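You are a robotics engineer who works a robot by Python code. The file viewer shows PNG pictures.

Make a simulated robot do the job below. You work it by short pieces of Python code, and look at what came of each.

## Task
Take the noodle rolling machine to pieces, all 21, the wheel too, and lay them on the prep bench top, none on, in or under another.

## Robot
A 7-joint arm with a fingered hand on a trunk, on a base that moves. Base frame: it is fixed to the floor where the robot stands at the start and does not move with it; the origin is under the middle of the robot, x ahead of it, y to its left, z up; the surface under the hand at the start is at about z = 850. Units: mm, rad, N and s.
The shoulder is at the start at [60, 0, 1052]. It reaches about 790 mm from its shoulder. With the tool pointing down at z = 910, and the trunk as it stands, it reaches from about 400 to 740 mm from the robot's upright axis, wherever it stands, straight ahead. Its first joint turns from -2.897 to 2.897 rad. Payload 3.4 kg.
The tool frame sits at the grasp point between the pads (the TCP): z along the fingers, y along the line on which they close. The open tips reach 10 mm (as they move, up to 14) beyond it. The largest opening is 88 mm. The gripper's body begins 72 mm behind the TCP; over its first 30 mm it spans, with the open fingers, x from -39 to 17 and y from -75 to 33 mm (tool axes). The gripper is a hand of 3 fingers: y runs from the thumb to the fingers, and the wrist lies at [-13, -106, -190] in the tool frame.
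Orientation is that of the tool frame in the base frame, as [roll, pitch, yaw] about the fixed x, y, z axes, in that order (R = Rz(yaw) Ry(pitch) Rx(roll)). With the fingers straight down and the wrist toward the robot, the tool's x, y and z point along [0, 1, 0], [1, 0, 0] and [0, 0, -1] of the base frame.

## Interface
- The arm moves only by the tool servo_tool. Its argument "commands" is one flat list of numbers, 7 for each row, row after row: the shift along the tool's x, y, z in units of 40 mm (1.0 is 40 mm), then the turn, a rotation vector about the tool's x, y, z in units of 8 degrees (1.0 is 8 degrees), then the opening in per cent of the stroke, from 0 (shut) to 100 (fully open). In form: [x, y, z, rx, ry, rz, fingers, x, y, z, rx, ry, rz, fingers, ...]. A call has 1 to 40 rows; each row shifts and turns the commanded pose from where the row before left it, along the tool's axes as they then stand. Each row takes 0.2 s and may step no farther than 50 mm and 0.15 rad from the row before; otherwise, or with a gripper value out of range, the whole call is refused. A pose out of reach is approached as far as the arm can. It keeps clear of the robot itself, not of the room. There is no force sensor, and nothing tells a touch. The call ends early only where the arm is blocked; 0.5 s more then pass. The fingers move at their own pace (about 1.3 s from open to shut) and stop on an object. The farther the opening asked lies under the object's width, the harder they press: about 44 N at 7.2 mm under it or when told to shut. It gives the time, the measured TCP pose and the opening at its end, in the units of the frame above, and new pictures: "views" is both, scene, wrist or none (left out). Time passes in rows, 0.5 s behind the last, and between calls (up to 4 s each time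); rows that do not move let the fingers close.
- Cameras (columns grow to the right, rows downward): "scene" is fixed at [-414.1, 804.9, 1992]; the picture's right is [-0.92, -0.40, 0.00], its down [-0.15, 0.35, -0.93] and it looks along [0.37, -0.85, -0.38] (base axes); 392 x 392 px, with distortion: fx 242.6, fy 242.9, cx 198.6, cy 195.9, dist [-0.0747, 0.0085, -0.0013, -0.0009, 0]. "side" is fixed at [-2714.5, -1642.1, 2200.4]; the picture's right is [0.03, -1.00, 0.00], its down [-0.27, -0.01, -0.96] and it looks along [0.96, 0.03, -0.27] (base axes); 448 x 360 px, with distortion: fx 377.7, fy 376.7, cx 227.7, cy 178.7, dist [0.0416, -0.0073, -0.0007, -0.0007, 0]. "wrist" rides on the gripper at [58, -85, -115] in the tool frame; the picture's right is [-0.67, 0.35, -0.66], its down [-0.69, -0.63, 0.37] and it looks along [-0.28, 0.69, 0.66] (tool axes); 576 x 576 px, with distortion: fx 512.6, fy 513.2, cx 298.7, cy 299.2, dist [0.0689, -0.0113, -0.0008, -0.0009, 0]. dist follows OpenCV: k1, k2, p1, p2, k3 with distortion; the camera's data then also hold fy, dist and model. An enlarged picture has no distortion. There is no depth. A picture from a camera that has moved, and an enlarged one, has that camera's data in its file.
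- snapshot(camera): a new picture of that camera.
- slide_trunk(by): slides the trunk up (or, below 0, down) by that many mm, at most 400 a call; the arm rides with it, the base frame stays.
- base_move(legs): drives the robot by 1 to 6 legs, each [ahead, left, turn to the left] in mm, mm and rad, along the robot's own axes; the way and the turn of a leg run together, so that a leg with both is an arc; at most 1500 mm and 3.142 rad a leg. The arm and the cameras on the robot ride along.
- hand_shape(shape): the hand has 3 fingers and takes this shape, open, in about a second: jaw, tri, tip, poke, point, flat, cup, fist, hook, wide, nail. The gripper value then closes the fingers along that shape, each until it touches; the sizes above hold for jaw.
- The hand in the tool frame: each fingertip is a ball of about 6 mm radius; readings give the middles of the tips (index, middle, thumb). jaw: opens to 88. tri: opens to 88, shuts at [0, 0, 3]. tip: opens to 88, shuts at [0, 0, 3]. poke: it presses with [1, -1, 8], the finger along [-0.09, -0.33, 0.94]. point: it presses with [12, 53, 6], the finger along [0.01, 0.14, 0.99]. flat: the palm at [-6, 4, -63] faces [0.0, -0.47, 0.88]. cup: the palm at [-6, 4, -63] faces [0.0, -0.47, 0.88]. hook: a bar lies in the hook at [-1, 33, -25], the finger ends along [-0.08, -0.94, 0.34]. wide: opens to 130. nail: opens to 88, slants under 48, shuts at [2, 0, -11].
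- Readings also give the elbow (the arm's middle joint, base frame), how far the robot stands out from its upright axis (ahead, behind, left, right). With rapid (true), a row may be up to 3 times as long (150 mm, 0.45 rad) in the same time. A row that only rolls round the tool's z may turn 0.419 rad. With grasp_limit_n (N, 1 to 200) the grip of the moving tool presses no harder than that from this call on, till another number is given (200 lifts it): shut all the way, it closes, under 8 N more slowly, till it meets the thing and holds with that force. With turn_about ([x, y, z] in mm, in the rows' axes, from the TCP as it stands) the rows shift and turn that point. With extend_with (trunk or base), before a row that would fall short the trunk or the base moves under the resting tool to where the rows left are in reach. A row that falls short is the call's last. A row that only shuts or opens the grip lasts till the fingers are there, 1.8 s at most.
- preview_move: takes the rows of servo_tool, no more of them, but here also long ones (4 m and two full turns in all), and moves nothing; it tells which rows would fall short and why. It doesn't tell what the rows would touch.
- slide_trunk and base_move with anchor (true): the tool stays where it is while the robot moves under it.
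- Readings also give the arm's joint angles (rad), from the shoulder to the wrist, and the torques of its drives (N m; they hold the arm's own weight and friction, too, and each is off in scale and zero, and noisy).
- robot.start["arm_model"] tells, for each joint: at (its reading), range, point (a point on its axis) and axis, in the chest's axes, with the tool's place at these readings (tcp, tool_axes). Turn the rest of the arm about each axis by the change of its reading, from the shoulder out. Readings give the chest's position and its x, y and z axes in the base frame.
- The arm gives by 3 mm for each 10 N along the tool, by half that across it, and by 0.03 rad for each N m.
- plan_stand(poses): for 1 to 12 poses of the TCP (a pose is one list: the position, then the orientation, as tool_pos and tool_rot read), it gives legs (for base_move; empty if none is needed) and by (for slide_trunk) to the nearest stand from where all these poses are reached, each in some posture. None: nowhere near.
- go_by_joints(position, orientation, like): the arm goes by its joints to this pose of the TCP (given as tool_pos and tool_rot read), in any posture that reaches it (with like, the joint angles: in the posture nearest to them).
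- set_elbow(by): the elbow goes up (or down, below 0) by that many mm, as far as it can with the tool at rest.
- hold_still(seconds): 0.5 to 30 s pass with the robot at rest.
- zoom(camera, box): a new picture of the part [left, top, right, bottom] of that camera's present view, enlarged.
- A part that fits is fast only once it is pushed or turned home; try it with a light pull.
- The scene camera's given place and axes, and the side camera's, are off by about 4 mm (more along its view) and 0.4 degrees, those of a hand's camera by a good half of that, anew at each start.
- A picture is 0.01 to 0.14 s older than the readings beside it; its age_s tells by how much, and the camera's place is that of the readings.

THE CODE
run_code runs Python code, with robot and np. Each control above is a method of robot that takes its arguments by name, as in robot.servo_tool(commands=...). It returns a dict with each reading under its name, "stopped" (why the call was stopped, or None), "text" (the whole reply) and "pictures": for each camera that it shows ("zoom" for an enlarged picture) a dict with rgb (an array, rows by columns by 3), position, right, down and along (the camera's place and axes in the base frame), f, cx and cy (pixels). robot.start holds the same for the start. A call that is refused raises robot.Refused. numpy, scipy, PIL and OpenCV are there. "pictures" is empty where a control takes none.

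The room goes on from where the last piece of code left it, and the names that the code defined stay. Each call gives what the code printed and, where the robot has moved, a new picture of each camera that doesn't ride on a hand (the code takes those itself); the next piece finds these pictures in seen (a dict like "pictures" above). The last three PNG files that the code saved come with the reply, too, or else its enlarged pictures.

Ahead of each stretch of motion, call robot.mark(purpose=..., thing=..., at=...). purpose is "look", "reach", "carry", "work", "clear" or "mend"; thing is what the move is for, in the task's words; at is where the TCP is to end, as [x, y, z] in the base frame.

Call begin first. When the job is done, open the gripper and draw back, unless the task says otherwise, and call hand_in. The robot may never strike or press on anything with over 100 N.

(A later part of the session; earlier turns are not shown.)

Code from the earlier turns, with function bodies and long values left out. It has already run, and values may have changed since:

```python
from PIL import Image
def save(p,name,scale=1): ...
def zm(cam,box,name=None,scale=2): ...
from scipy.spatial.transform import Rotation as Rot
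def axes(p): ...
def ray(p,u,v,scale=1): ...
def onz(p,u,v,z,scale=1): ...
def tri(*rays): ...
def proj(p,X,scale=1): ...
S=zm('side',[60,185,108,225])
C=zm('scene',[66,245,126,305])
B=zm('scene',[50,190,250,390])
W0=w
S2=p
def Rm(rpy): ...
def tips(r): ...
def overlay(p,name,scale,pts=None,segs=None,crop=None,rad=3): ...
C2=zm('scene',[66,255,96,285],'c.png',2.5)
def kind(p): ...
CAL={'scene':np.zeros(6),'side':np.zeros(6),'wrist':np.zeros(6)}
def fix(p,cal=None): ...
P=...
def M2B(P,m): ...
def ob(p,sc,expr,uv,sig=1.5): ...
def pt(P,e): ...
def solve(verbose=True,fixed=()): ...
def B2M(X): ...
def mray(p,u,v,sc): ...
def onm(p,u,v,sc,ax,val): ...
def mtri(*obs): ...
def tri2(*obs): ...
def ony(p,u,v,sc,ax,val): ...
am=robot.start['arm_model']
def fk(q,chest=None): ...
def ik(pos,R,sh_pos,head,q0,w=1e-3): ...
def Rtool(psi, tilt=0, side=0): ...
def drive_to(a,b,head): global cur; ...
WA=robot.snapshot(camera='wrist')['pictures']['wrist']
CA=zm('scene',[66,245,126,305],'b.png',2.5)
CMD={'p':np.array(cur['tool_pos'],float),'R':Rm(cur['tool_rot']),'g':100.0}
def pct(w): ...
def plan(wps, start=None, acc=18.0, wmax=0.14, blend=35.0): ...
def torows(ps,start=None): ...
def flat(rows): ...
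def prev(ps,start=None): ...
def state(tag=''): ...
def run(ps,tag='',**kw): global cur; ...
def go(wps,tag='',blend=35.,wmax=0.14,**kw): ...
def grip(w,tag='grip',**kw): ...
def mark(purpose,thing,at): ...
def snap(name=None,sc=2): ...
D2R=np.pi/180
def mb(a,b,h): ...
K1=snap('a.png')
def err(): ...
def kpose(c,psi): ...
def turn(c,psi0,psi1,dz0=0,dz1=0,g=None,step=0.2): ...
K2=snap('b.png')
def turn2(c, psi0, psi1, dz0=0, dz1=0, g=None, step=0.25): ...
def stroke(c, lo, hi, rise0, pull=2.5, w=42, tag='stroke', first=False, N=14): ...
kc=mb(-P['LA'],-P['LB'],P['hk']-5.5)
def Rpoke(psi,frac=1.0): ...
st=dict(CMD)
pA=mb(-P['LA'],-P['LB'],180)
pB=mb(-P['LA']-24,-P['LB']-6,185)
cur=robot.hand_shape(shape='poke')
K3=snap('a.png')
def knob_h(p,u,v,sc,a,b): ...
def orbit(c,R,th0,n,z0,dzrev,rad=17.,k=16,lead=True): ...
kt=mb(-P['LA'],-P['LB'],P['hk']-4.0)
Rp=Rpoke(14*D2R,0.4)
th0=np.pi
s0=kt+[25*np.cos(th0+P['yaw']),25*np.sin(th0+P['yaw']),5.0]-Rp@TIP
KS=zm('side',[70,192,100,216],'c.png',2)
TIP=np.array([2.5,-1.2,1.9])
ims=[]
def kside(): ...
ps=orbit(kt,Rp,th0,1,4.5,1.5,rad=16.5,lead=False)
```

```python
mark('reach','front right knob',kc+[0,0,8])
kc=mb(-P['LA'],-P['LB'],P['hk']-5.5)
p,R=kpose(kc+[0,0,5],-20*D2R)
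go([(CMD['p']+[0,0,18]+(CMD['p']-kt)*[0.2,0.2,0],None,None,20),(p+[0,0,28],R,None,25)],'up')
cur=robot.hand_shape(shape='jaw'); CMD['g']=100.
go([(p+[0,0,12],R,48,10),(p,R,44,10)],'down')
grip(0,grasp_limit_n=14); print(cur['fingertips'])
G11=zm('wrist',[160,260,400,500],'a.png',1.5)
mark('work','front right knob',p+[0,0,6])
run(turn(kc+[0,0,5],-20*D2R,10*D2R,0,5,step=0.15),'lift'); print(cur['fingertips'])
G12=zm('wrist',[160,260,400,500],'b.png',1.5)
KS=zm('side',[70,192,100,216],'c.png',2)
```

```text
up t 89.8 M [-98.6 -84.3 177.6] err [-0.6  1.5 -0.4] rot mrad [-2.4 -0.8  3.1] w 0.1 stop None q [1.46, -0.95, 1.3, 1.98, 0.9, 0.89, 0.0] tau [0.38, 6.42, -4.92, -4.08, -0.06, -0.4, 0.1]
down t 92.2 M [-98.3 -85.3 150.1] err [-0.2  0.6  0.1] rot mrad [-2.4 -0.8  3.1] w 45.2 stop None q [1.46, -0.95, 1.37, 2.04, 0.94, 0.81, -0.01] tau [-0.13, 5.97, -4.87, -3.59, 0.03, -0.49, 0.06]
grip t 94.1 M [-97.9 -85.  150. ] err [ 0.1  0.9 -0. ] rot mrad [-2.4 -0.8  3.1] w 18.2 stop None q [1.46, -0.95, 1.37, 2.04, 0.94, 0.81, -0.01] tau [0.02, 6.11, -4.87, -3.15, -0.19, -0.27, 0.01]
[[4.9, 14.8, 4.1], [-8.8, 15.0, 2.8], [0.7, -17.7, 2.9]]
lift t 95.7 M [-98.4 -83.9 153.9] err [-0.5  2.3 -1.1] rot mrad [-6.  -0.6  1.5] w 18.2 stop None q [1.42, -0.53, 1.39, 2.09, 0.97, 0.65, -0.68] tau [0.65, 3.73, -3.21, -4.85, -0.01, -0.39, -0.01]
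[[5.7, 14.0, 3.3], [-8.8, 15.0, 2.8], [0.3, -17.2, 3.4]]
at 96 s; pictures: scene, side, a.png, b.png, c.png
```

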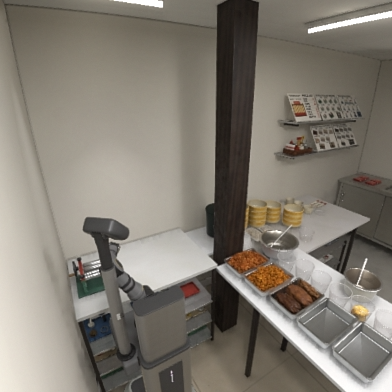

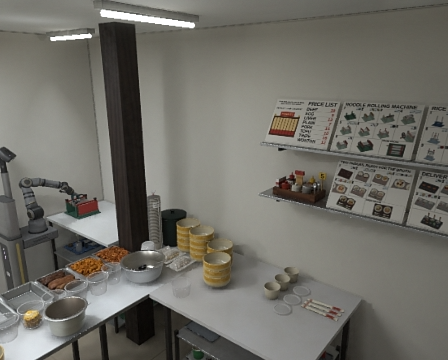

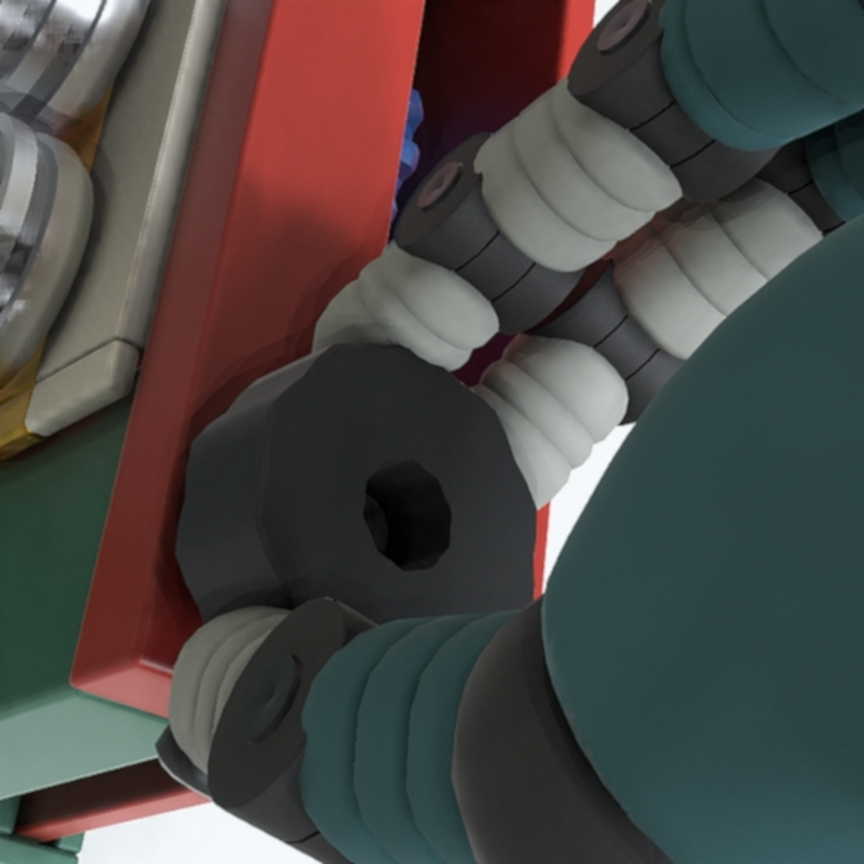

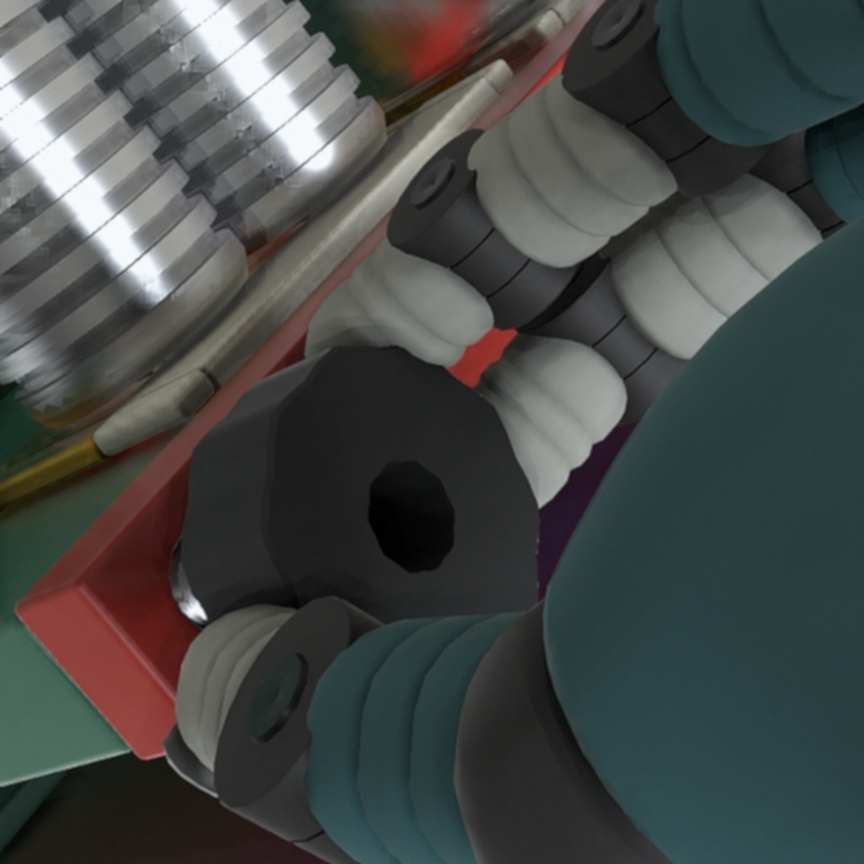

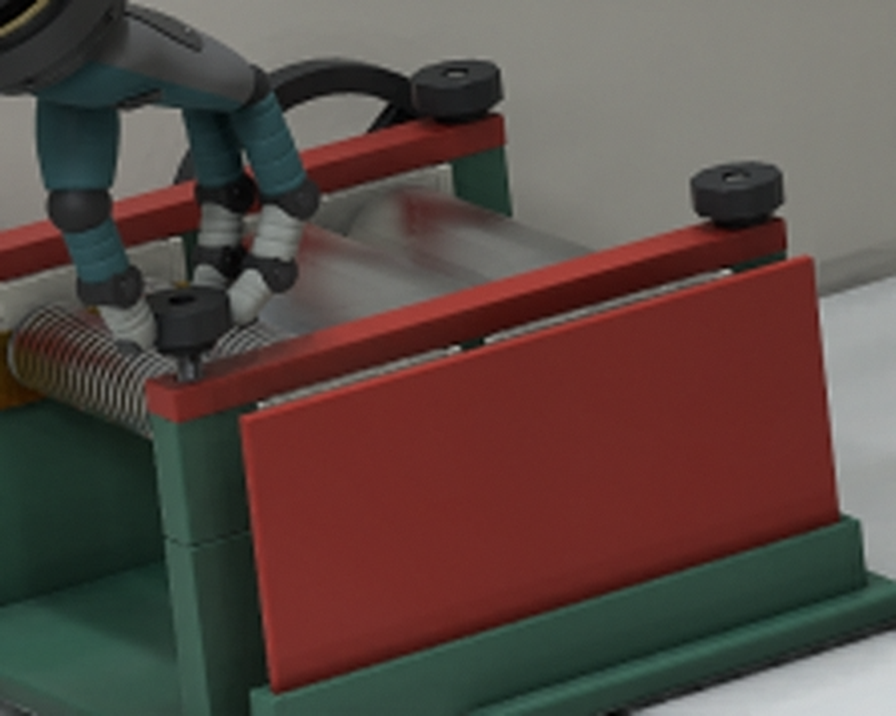

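```python
P.update(zb=850.,byaw=-0.625,uF=360.,uB=990.,vL=505.,vR=-450.)
def bench(Q,u,v): 
    c,s=np.cos(Q['byaw']),np.sin(Q['byaw']); return np.array([c*u-s*v,s*u+c*v,Q['zb']])
def pt(Q,e):
    if isinstance(e,str):
        if e[0]=='B': return bench(Q,*eval('('+e[1:]+')',{},dict(Q)))
        return M2B(Q,eval('('+e+')',{'np':np},dict(Q)))
    return e
ne=0
def edge(p,sc,which,uv,sig=2):
    global ne; ne+=1; k='e%d'%ne; X=onz(fix(p),*uv,851,sc); c,s=np.cos(P['byaw']),np.sin(P['byaw'])
    if which[0]=='u': P[k]=-s*X[0]+c*X[1]; ob(p,sc,'B%s,%s'%(which,k),uv,sig)
    else: P[k]=c*X[0]+s*X[1]; ob(p,sc,'B%s,%s'%(k,which),uv,sig)
edge(K2,2,'uF',(0,302),3);edge(K2,2,'uF',(650,521),3);edge(K1,2,'vR',(718,0));edge(K1,2,'vR',(935,380));edge(K1,2,'uF',(670,1152),3)
edge(W0,2,'vL',(0,458));edge(W0,2,'vL',(380,458));edge(WA,2,'vR',(1004,1040),3);edge(WA,2,'vR',(996,1150),3)
edge(C,2.5,'vL',(135,980));edge(CA,2.5,'uF',(905,903),3)
ob(B,2.5,'BuF,vL',(160,610),2);ob(B,2.5,'BuF,vR',(815,343),2);ob(S2,2.2,'BuF,vL',(114,337),2);ob(S2,2.2,'BuF,vR',(543,533),2);ob(C2,2.5,'BuB,vL',(57,208),5);ob(S,2.2,'BuB,vL',(875,304),3)
solve()
for u in ('uF','uB'):
    for v in ('vL','vR'): print(u,v,B2M(bench(P,P[u],P[v])))
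```

```text
{'x0': 721.5, 'y0': -91.0, 'yaw': -0.6563, 'z0': 854.0, 'LA': 97.3, 'LB': 85.8, 'hk': 147.5, 'hb0': 120.2, 'hb1': 130.9, 'LE': 107.8, 'wb': 8.7, 'hbase': 10.7, 'baF': -116.5, 'baB': 114.3, 'bbL': 134.5, 'bbR': -135.9, 'gb': -126.5, 'gaF': -99.8, 'gaB': 98.7, 'gh': 127.6, 'hs': 78.3, 'gt': 4.5, 't1': -41.1, 't2': -36.8, 't3': -0.0, 't4': -55.6, 't5': 89.9, 't6': 90.7, 't7': 73.6, 't8': 29.7, 'zb': 849.5, 'byaw': -0.6, 'uF': 366.5, 'uB': 989.7, 'vL': 523.4, 'vR': -448.9, 'e1': 218.9, 'e2': 465.4, 'e3': 854.9, 'e4': 527.0, 'e5': 146.4, 'e6': 434.8, 'e7': 639.9, 'e8': 928.1, 'e9': 840.9, 'e10': 481.6, 'e11': 259.3}
{'scene': array([ -0.6,  -4.2, -12.4,   2.9,  -1.7,  -8. ]), 'side': array([ 3.3,  4.5, -4.5,  1.1,  2.6, -0.6]), 'wrist': array([ 2.9, -1.3,  4.5,  4.2, -5.1,  2.2])}
0 scene [ 514.1   27.1 1200.5] [7.9 0.3]
29 wrist -LE,-LB+wb,hs [-1.9 -4.9]
30 wrist -LE,-LB-wb,hs [3.5 4.1]
31 wrist -LE,-LB+wb,hbase [ 1.  -6.7]
32 wrist -LE,-LB-wb,hbase [5.8 2.2]
33 scene -LE,LB+wb,hb0 [3.6 0.3]
40 scene -LE,-LB-wb,hbase [4.6 1.1]
65 wrist t1,gb,gh [-7.  -5.1]
71 wrist gaF,gb,gh [ 4.6 -1.9]
76 wrist t7,gb,gh [-16.7   1.6]
83 wrist -LE,-LB-wb,hb1 [ 31.1 -19.1]
84 wrist -LA,-LB,hk+0.5 [-10.4  -2.9]
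85 wrist -LA,-LB,hk [-20.3   1.1]
86 wrist LA,LB,hk [0.9 5.9]
87 wrist LA,-LB,hk [0.  4.2]
88 wrist -LE,-LB+wb,hb0 [1.3 7.5]
89 wrist -LE,-LB-wb,hb0 [2.8 6.4]
90 wrist -LE,-LB-wb,hb1 [2.4 7.7]
91 wrist gaF,gb,gh [20.2 14.2]
92 wrist LE,LB-wb,hb0 [-1.2  6.8]
93 wrist BuF,e1 [ 1.  -5.5]
104 scene BuF,vL [-3.9 -1.7]
105 scene BuF,vR [ 2.  -3.6]
uF vL [-273.7  164.1   -4.6]
uF vR [-249.6 -807.8   -4.6]
uB vL [349.3 179.5  -4.6]
uB vR [ 373.4 -792.4   -4.6]
at 96 s; pictures: none, as the robot has not moved
```

```python
P0=dict(P); ZB=850.
def bp(a,b,h): 
    x=M2B(P0,[a,b,0]); x[2]=ZB+h; return x
def R0(psi,tilt=0,side=0): return Rtool(psi*D2R+P0['yaw']-P['yaw'],tilt*D2R,side*D2R)
UP=np.array([0,0,1.])
def elb(): return B2M(cur['elbow'])
tg=bp(-75,-375,14); R=R0(-20)
mark('carry','front right knob',tg)
p=CMD['p']
go([(p+UP*14,None,None,10),(p+UP*34,None,None,25),(bp(-85,-220,185),R0(-5),None,45),(tg+UP*70,R,None,45),(tg+UP*12,R,None,25),(tg,R,None,8)],'place')
print(elb(),cur['fingertips'])
G=zm('wrist',[100,200,420,520],'a.png',1.5)
```

```text
place t 99.5 M [ -74.2 -375.8    9.5] err [ 0.8 -0.8 -0.5] rot mrad [ 2.6 -1.6  8.6] w 18.2 stop None q [2.71, -0.79, 2.06, 2.01, 1.74, 0.6, -1.4] tau [-0.35, 8.63, -3.64, -3.33, 0.3, -0.13, 0.08]
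[-320.4 -128.8  367.5] [[5.7, 14.0, 3.3], [-8.3, 13.5, 3.4], [0.4, -16.9, 3.1]]
at 100 s; pictures: scene, side, a.png
```

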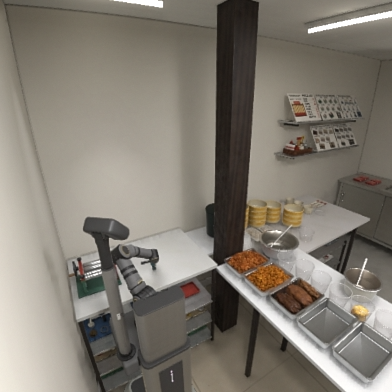

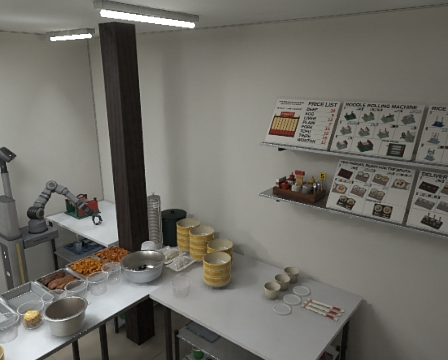

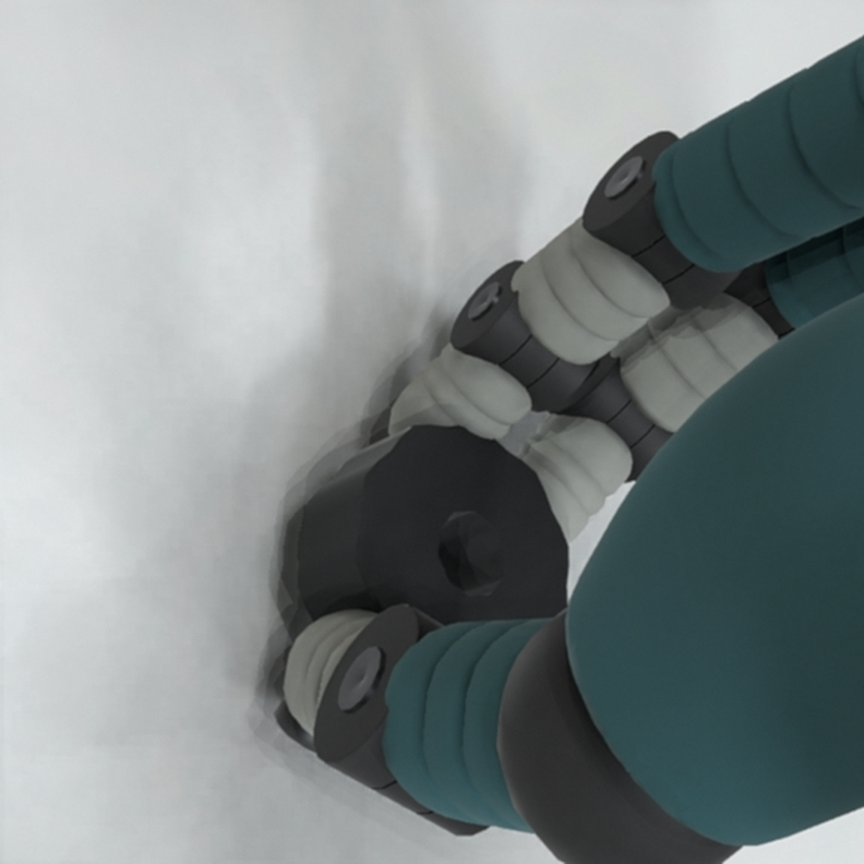

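```python
mark('clear','front right knob',CMD['p']+UP*120)
grip(42,'open'); G=zm('wrist',[100,200,420,520],'a.png',1.5)
go([(CMD['p']+UP*40,None,None,30),(bp(-60,-300,190),R0(-45),30,45)],'up'); print(elb())
def myik(p,R,q0=None):
    ch=np.array(cur['chest position']); hd=cur['robot x, y, heading'][2]
    return ik(p,R,ch,hd,am['at'] if q0 is None else q0)
pg=mb(-12,P['gb']+2.3,175); Rg=Rtool(-90*D2R)
q,e=myik(pg,Rg,[0.06,0.35,0.3,1.5,-0.6,1.5,2.0]); print(np.round(q,2).tolist(),e)
print(prev(plan([(pg,Rg,20,45)])))
```

```text
open t 100.9 M [ -74.2 -375.6    9.5] err [ 0.8 -0.6 -0.5] rot mrad [ 2.6 -1.6  8.6] w 40.2 stop None q [2.71, -0.79, 2.06, 2.01, 1.74, 0.6, -1.4] tau [-0.23, 8.38, -3.88, -3.57, 0.24, -0.09, 0.06]
up t 102.9 M [ -59.5 -298.7  187. ] err [0.5 1.3 1. ] rot mrad [-5.4 -4.   3.9] w 31.1 stop None q [2.12, -1.0, 1.36, 1.82, 1.02, 0.96, -0.08] tau [-0.15, 6.83, -5.48, -3.63, -0.04, -0.39, 0.1]
[-373.4  -21.2  344.2]
[-0.15, 0.75, 0.31, 0.96, -0.8, 1.74, 1.99] 0.07712809172452409
every row is in reach
fingertips at the last pose, as now bent (base frame): [[627.0, -201.0, 1025.0], [616.0, -192.0, 1025.0], [649.0, -164.0, 1026.0]]
at 103 s; pictures: scene, side, a.png
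```

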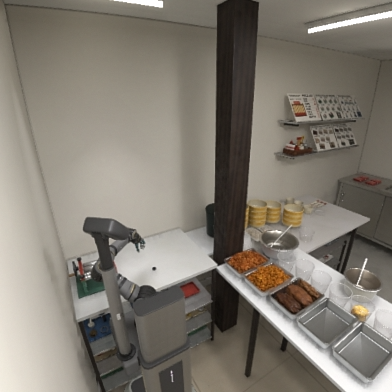

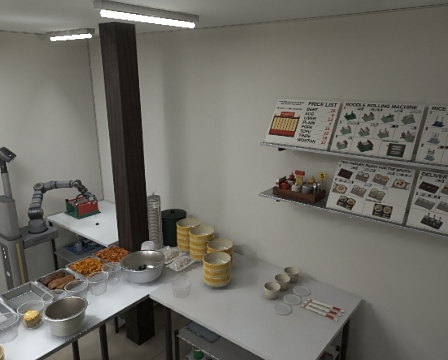

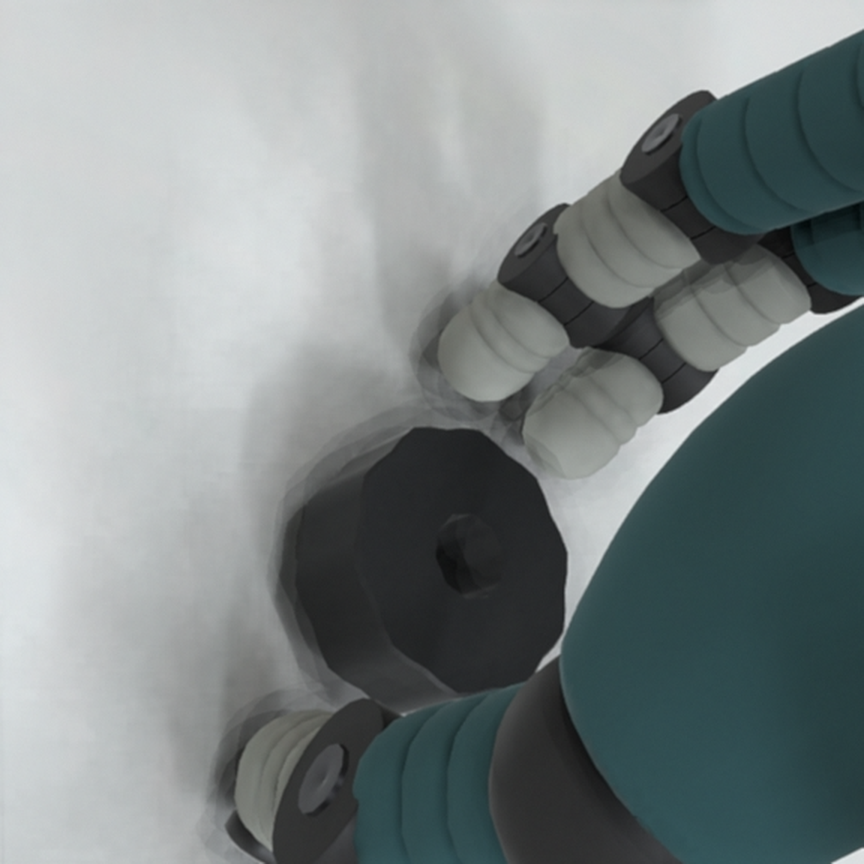

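```python
def fkb(q):
    p,R,J,AX=fk(q); Rb=Rot.from_euler('z',cur['robot x, y, heading'][2]).as_matrix(); ch=np.array(cur['chest position'])
    return ch+Rb@p,Rb@R,ch+J@Rb.T
pg=mb(-12,P['gb']+2.3,200)
for q0 in ([0.06,0.35,0.3,1.5,-0.6,1.5,2.0],[-0.3,0.6,0.0,1.2,-0.6,1.6,2.0],[-0.5,0.6,-0.3,1.2,-0.6,1.6,2.0]):
    q,e=myik(pg,Rg,q0); print(np.round(q,2).tolist(),e)
    qs=np.array(cur['joint angles'])
    for t in np.linspace(0,1,9):
        p,R,J=fkb(qs+(q-qs)*t); print('  ',B2M(p),B2M(J[3]))
```

```text
[-0.16, 0.75, 0.31, 0.87, -0.8, 1.8, 1.94] 0.0019708671201164687
   [ -59.3 -298.5  184.9] [-370.9  -20.1  343. ]
   [ -61.  -207.5  271.8] [-434.9  -27.6  389.5]
   [ -86.5 -160.1  341.6] [-483.   -63.7  425.4]
   [-107.8 -152.2  383.6] [-503.2 -116.2  448.6]
   [-108.3 -165.6  391.6] [-491.7 -168.5  458.2]
   [ -87.7 -179.3  366.2] [-453.1 -204.7  453.8]
   [ -57.  -178.9  315.5] [-399.6 -213.4  435.9]
   [ -29.2 -160.3  254.3] [-347.  -190.9  405.7]
   [ -12.  -124.2  200. ] [-310.8 -141.7  365.1]
[-0.31, 0.74, 0.0, 0.87, -0.62, 1.75, 1.87] 0.0022131472951534077
   [ -59.3 -298.5  184.9] [-370.9  -20.1  343. ]
   [ -59.9 -207.5  284.8] [-438.5  -26.7  390. ]
   [ -87.  -163.6  361.9] [-488.8  -64.1  426.1]
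   [-108.  -161.3  404.1] [-509.  -118.3  449.3]
   [-105.4 -178.6  406. ] [-495.3 -171.1  458.6]
   [ -81.5 -191.7  371. ] [-454. -205.  454.]
   [ -50.6 -187.5  311.8] [-399.1 -208.5  436.1]
   [ -25.9 -164.6  248.1] [-348.4 -179.2  406.5]
   [ -12.  -124.2  200. ] [-318.  -123.9  367.1]
[-0.42, 0.74, -0.23, 0.87, -0.47, 1.71, 1.82] 0.0025319215414955822
   [ -59.3 -298.5  184.9] [-370.9  -20.1  343. ]
   [ -59.5 -207.6  295.2] [-441.4  -26.5  390.9]
   [ -88.4 -167.2  377.9] [-493.4  -65.7  427.3]
   [-108.9 -170.5  419.5] [-512.8 -122.1  450.3]
   [-103.  -191.3  415.3] [-496.5 -175.3  459. ]
   [ -76.  -203.6  371.9] [-452.2 -206.9  453.5]
   [ -45.  -195.6  306.1] [-396.1 -205.5  434.9]
   [ -23.  -168.8  241.4] [-347.4 -170.1  405. ]
   [ -12.  -124.2  200. ] [-322.7 -109.5  365.9]
at 103 s; pictures: none, as the robot has not moved
```

```python
def rpy(R): return [float(x) for x in Rot.from_matrix(R).as_euler('xyz')]
def gbj(p,R,like):
    global cur
    cur=robot.go_by_joints(position=[float(x) for x in p],orientation=rpy(R),like=[float(x) for x in like]); CMD.update(p=np.array(p,float),R=R); state('joints'); print('elbow',elb())
mark('reach','guard',mb(-12,P['gb']+2.3,121))
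gbj(pg,Rg,[-0.3,0.74,0.0,0.87,-0.62,1.75,1.87])
go([(mb(-12,P['gb']+2.3,146),None,16,25)],'hover')
K5=snap(); 
gseg=[mb(P['gaF'],P['gb'],P['gh']),mb(P['gaB'],P['gb'],P['gh'])]
overlay(fix(K5),'a.png',2,tips(cur),[gseg,[mb(-100,-P['LB']-P['wb'],P['hb1']),mb(100,-P['LB']-P['wb'],P['hb1'])]])
KS=zm('side',[62,180,107,216]); overlay(fix(KS),'b.png',2.2,tips(cur))
KC=zm('scene',[85,240,130,285],'c.png',2.2); print(cur['fingertips'])
```

```text
joints t 106.8 M [ -12.2 -123.8  199.6] err [-0.2  0.4 -0.4] rot mrad [-2.6  0.  -1.7] w 31.1 stop None q [-0.3, 0.74, 0.01, 0.87, -0.62, 1.74, 1.88] tau [-0.63, -11.65, -0.45, -5.0, -0.57, -0.04, 0.09]
elbow [-317.2 -125.1  368.7]
hover t 108.3 M [ -11.1 -124.   145.1] err [ 0.9  0.2 -0.9] rot mrad [-2.6 -2.  -1.7] w 15.4 stop None q [-0.31, 0.74, 0.0, 1.04, -0.61, 1.6, 1.97] tau [-0.09, -12.61, -0.23, -5.08, -0.48, 0.03, 0.07]
[[5.2, 11.3, 2.2], [-9.0, 12.8, 3.2], [0.2, -11.7, 1.5]]
at 108 s; pictures: scene, side, a.png, b.png, c.png
```

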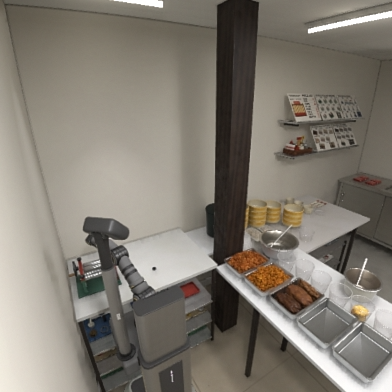

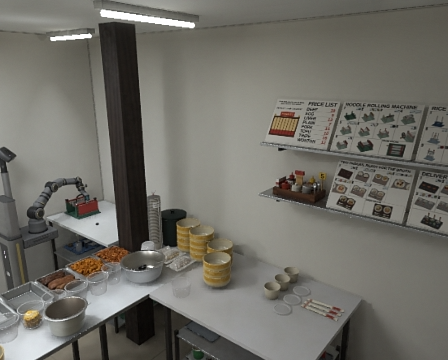

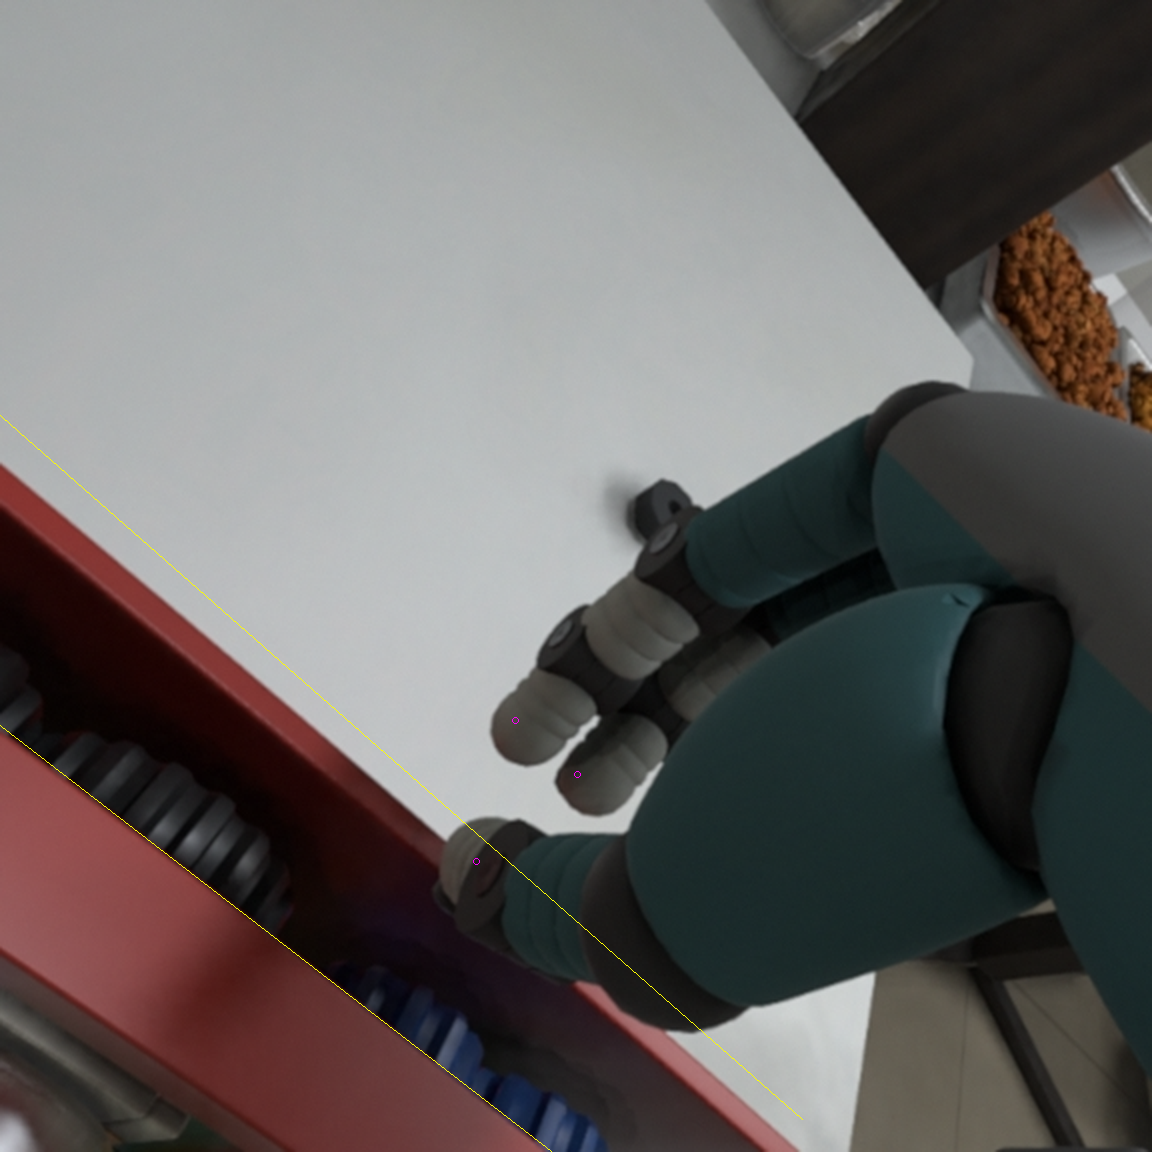

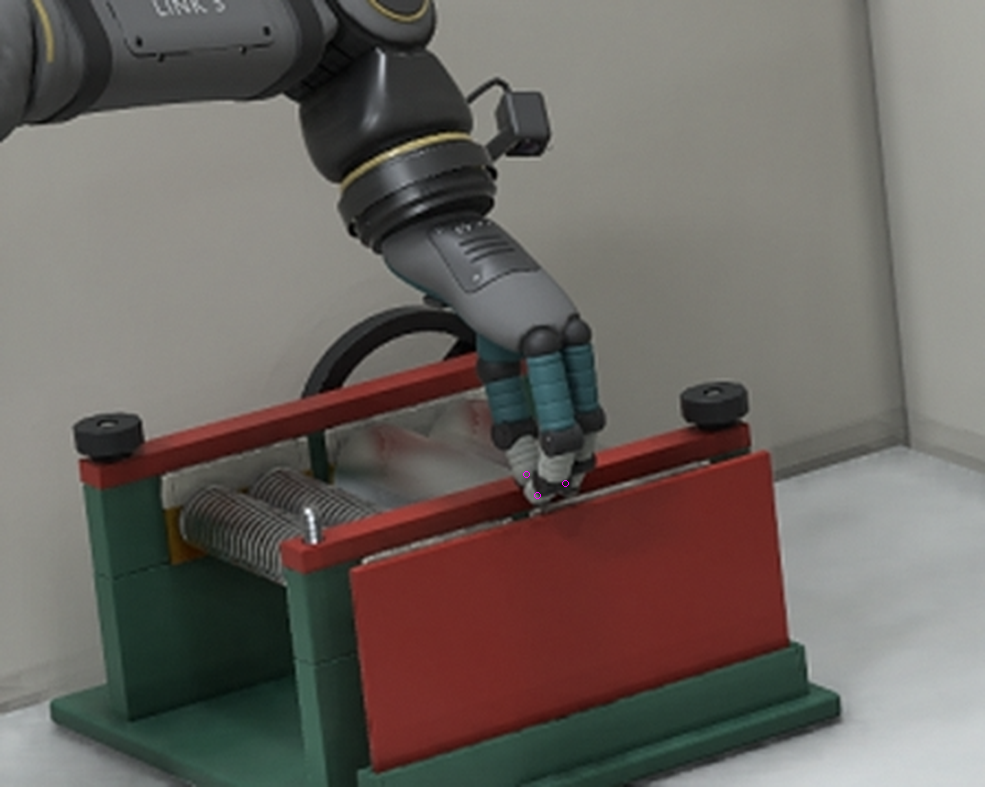

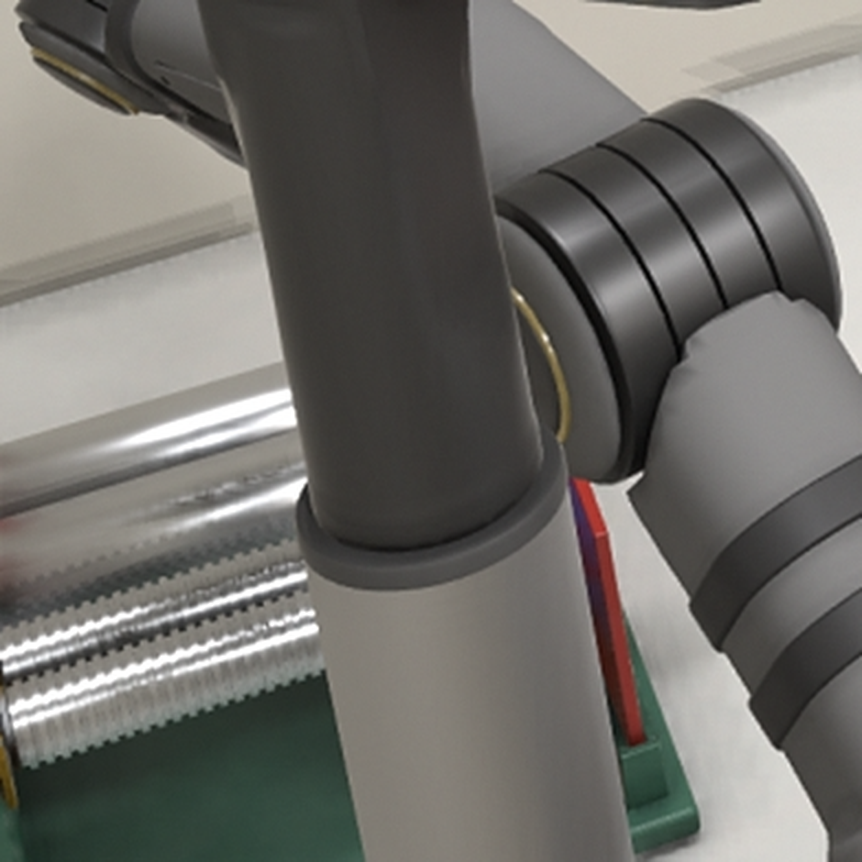

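```python
print(mtri((KC,608,535,2.2),(KS,355,571,2.2)), onm(KS,768,451,2.2,0,P['gaB']), onm(KS,355,571,2.2,0,P['gaF']), onm(KC,608,535,2.2,0,P['gaF']))
for uv in [(0,465),(440,838),(795,1150),(0,505)]: print(onm(K5,*uv,2,2,P['gh']),onm(K5,*uv,2,2,P['gh']-3))
print(onm(S,381,413,2.2,0,P['gaF']),onm(CA,835,361,2.5,0,P['gaF']))
print(B2M(onz(fix(K5),672,505,866.5,2)))
```

```text
(array([ -99.9, -123.3,  125.8]), [0.5, 0.5]) [  98.7 -123.   127.1] [ -99.8 -123.7  126.3] [ -99.8 -123.3  125. ]
[  68.5 -120.5  127.6] [  69.  -122.3  124.6]
[ -10.8 -120.7  127.6] [ -12.1 -122.5  124.6]
[ -99.4 -120.9  127.6] [-102.6 -122.6  124.6]
[  64.7 -116.2  127.6] [  65.2 -117.9  124.6]
[ -99.8 -127.1  128.2] [ -99.8 -126.2  129.1]
[ -74.6 -377.7   12.5]
at 108 s; pictures: none, as the robot has not moved
```

```python
go([(mb(-12,-122.5,133),None,14,10),(mb(-12,-122.5,119.5),None,14,7)],'down'); print(cur['fingertips'])
grip(0,grasp_limit_n=30); print(cur['fingertips'])
mark('work','guard',mb(-12,-124,150))
go([(mb(-12,-123.5,128),None,None,6),(mb(-12,-124,152),None,None,12)],'lift'); print(cur['fingertips'])
K6=snap('a.png',1.5)
KS=zm('side',[62,180,107,216],'b.png',2.2)
```

```text
down t 109.6 M [ -12.6 -121.9  119.2] err [-0.6  0.6 -0.3] rot mrad [-2.6 -2.  -1.7] w 13.4 stop None q [-0.31, 0.76, 0.0, 1.09, -0.6, 1.54, 2.02] tau [-0.3, -12.29, 0.08, -4.89, -0.3, -0.05, 0.07]
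[[5.2, 13.7, 3.4], [-8.5, 13.0, 4.3], [0.7, -13.8, 3.8]]
grip t 111.0 M [ -12.  -123.2  118.8] err [-0.  -0.7 -0.7] rot mrad [-4.6  0.  -1.7] w 0.1 stop None q [-0.31, 0.76, 0.0, 1.09, -0.6, 1.54, 2.02] tau [-0.37, -12.7, -0.25, -6.17, -0.59, 0.14, 0.08]
[[4.5, 4.7, 2.7], [-8.4, 5.4, 4.3], [0.9, -6.4, 2.0]]
lift t 112.4 M [ -11.7 -123.7  153.5] err [0.3 0.3 1.5] rot mrad [-2.6  0.  -1.7] w 0.1 stop None q [-0.31, 0.74, -0.0, 1.02, -0.6, 1.62, 1.96] tau [-0.31, -13.12, -0.36, -6.05, -0.64, 0.19, 0.05]
[[4.5, 4.7, 2.7], [-9.2, 5.0, 3.3], [0.9, -6.4, 2.0]]
at 112 s; pictures: scene, side, a.png, b.png
```

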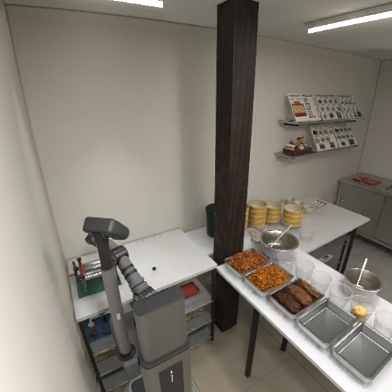

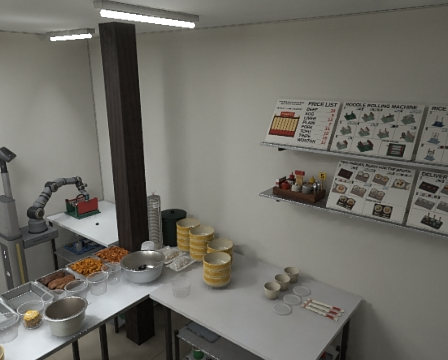

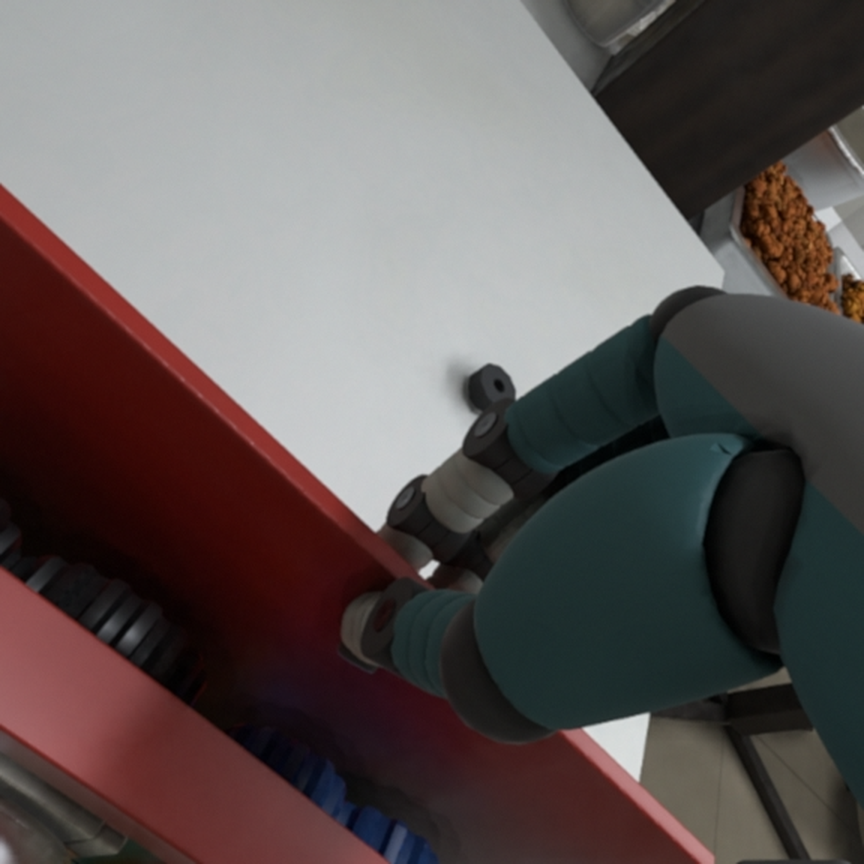

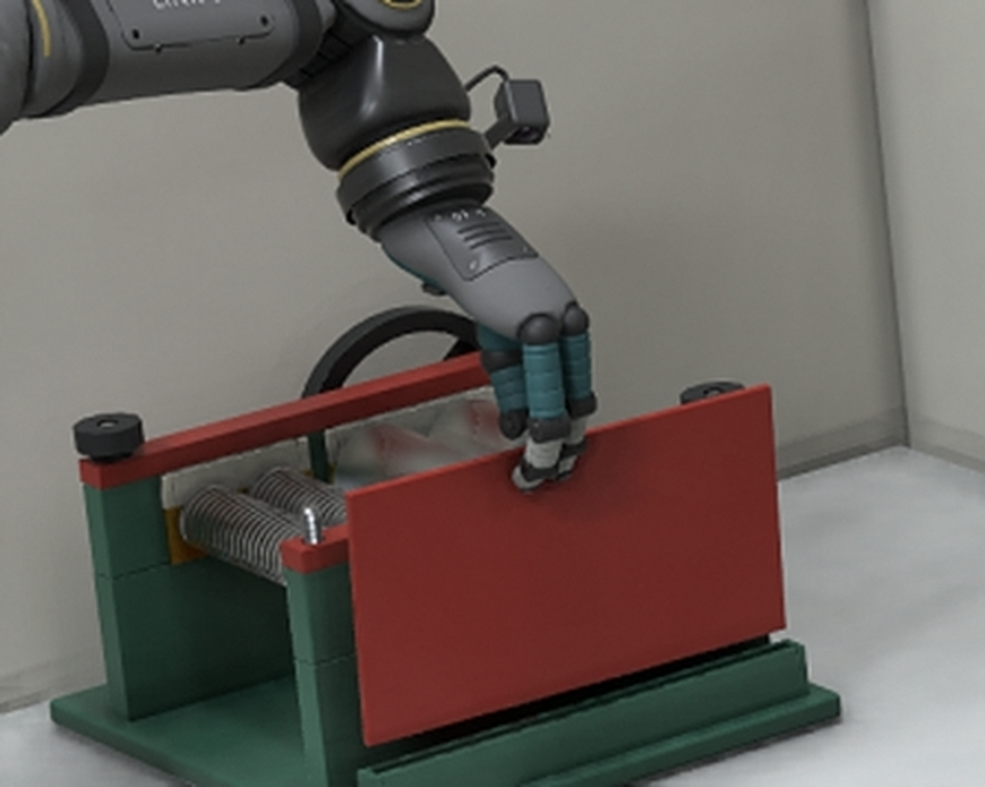

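```python
def intool(p,u,v,sc,ax,val,r=None):
    r=r or cur; o,d=ray(fix(p),u,v,sc); R=Rm(r['tool_rot']); o=R.T@(o-np.array(r['tool_pos'])); d=R.T@d
    return o+d*(val-o[ax])/d[ax]
print('DIP',intool(K6,402,498,1.5,0,14),'PIP',intool(K6,483,424,1.5,0,19),'thumb IP',intool(K6,385,612,1.5,0,7))
for uv in [(346,492),(771,385),(366,745),(785,628)]: print(intool(KS,*uv,2.2,1,2))
for uv in [(523,481),(540,474),(546,431),(540,329)]: print(intool(KS,*uv,2.2,0,-10))
```

```text
DIP [ 14.    7.5 -13.1] PIP [ 19.    7.2 -39.3] thumb IP [  7.  -13.7 -14.2]
[-89.    2.   -9.3]
[113.4   2.   -4.5]
[-93.3   2.  104.6]
[108.1   2.  108.9]
[-10.    4.8   6.5]
[-10.   19.7   0. ]
[-10.   28.7 -21.6]
[-10.   33.  -68.7]
at 112 s; pictures: none, as the robot has not moved
```

```python
E=bp(-154,-208,2.0)
def gp(phi,up=0): R=R0(-90,phi); return E-109*R[:,2]+UP*up,R
mark('carry','guard',bp(-154,-315,23))
w=[(bp(-25,-165,162),R0(-90,3),None,30),(*gp(22,32),None,40),(*gp(35,3),None,20),(*gp(47,0),None,16),(*gp(60,0),None,16)]
ps=plan(w,blend=25); print(len(ps),prev(ps)); run(ps,'tip')
KS=zm('side',[62,192,107,228],'b.png',2.2)
go([(bp(-154,-310,40),R0(-90,62),None,10),(bp(-154,-314.5,24),R0(-90,63),None,8)],'low',grasp_limit_n=8); print(cur['fingertips'])
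K6=snap('a.png',1.5)
KS=zm('side',[62,200,107,236],'c.png',2.2)
```

```text
13 every row is in reach
fingertips at the last pose, as now bent (base frame): [[419.0, -240.0, 901.0], [408.0, -231.0, 901.0], [418.0, -234.0, 911.0]]
tip t 115.9 M [-153.7 -303.4   52.7] err [ 0.3 -1.   0.2] rot mrad [ 0.4 -1.  -0.7] w 0.1 stop None q [0.49, 0.48, -0.14, 1.81, 0.44, 1.14, 0.74] tau [-0.21, -10.2, -0.13, -4.67, 0.29, 0.2, 0.04]
low t 117.5 M [-154.8 -314.1   21.3] err [-0.8  0.4  1.3] rot mrad [-2.   1.   2.3] w 0.4 stop None q [0.55, 0.6, -0.13, 1.76, 0.48, 1.13, 0.65] tau [-0.36, -10.32, -0.28, -4.2, 0.18, 0.08, 0.04]
[[4.7, 5.5, 3.1], [-8.5, 6.6, 2.8], [-0.2, -7.4, 1.8]]
at 118 s; pictures: scene, side, b.png, a.png, c.png
```

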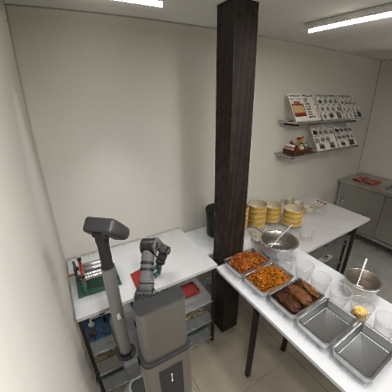

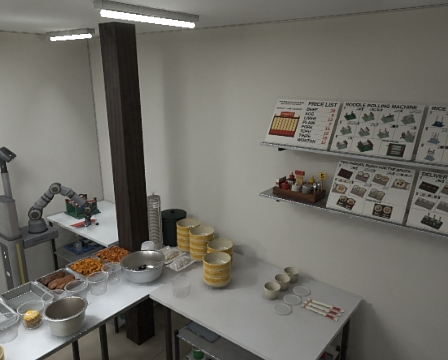

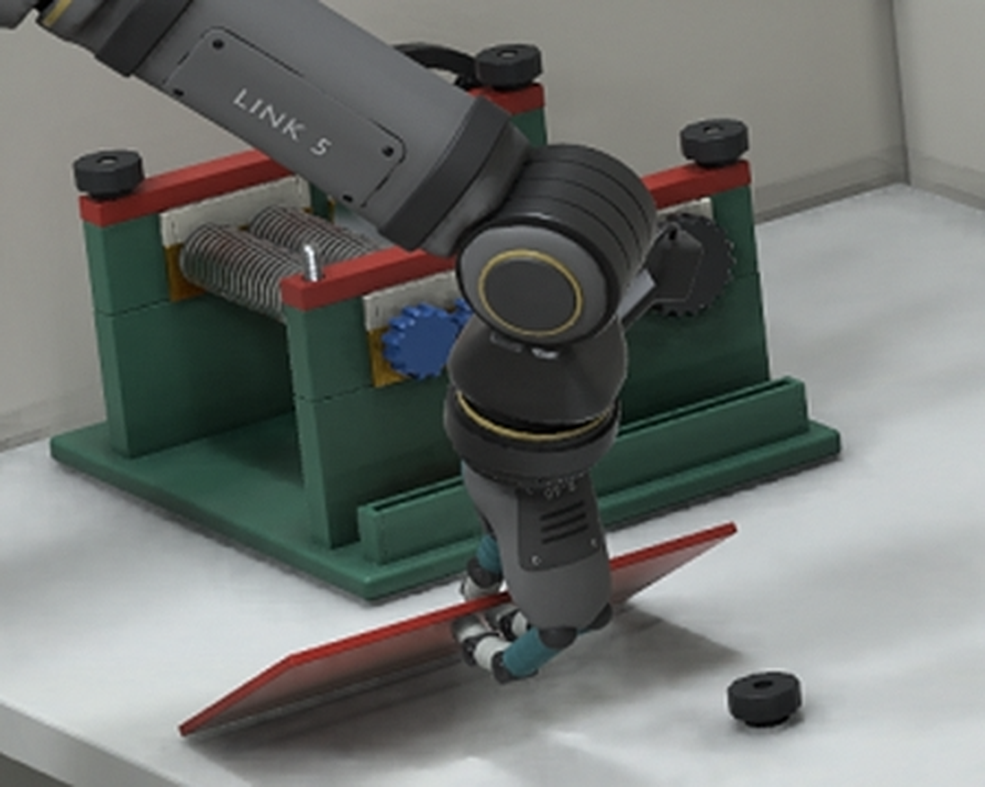

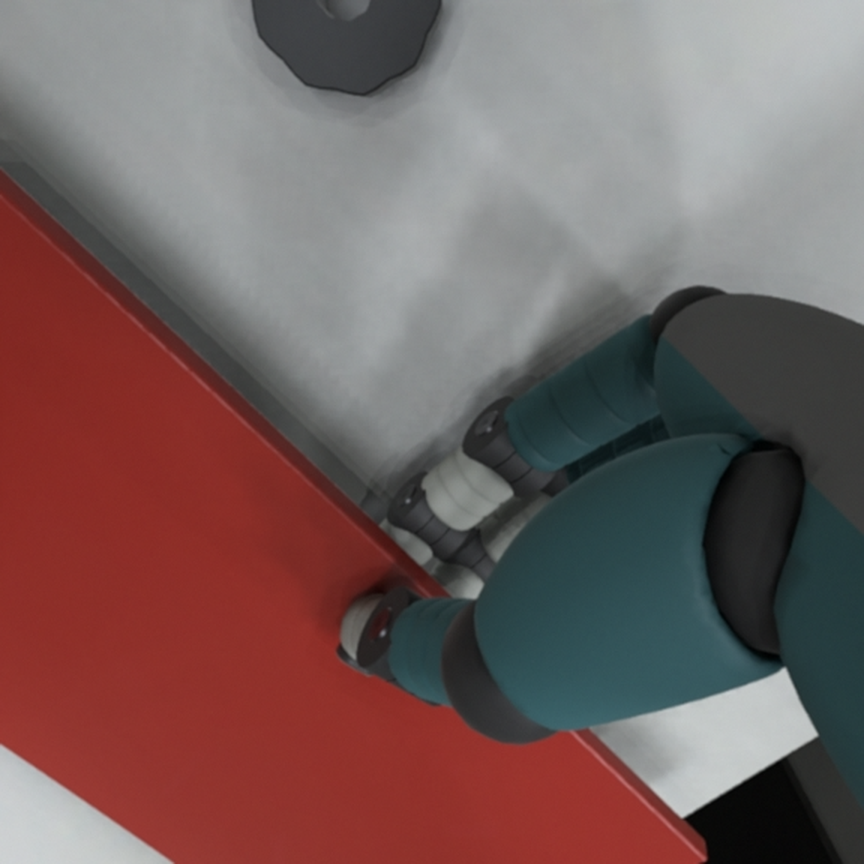

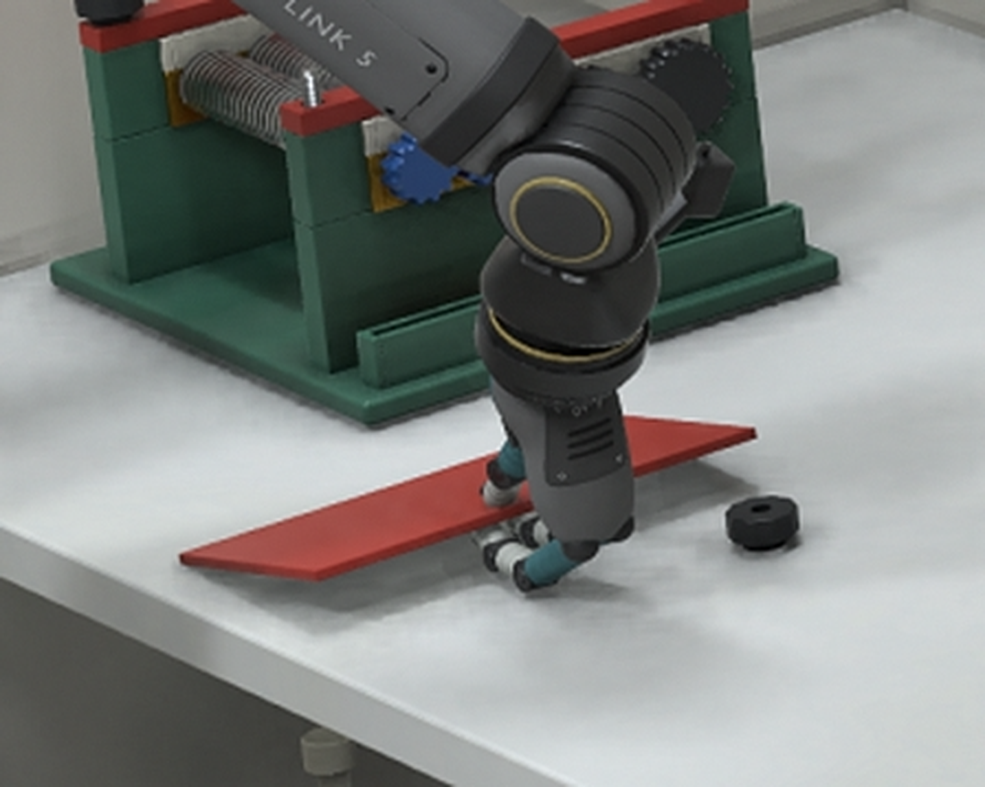

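```python
def tippose(tip,R,w): return tip-R@np.array([0,w/2+6,3.0]),R,pct(w)
ps=[]
for s,hh in zip(np.linspace(0,1,9)[1:],[16.5,14.5,12.5,11,10,9.5,9,9]):
    ps.append(tippose(bp(-154,-314.3-6*s,hh),R0(-90,63-43*s),4+48*s))
for db,hh in [(10,9),(15,9),(21,10),(27,14)]: ps.append(tippose(bp(-154,-314.3-db,hh),R0(-90,20),52))
mark('clear','guard',ps[-1][0]); run(ps,'shed'); print(B2M(tips(cur)))
K6=snap('a.png',1.5)
KS=zm('side',[62,200,107,236],'c.png',2.2)
```

```text
shed t 120.7 M [-154.2 -312.4   24.6] err [-0.2 -0.2  0.8] rot mrad [-1.5 -3.  -2.7] w 52.6 stop None q [-0.07, 0.32, -0.38, 2.07, -0.26, 0.71, 1.51] tau [0.3, -7.88, -0.75, -4.62, -0.15, -0.06, 0.02]
[[-149.9 -341.4   11. ]
 [-162.4 -341.8   10.7]
 [-153.7 -280.9   34. ]]
at 121 s; pictures: scene, side, a.png, c.png
```

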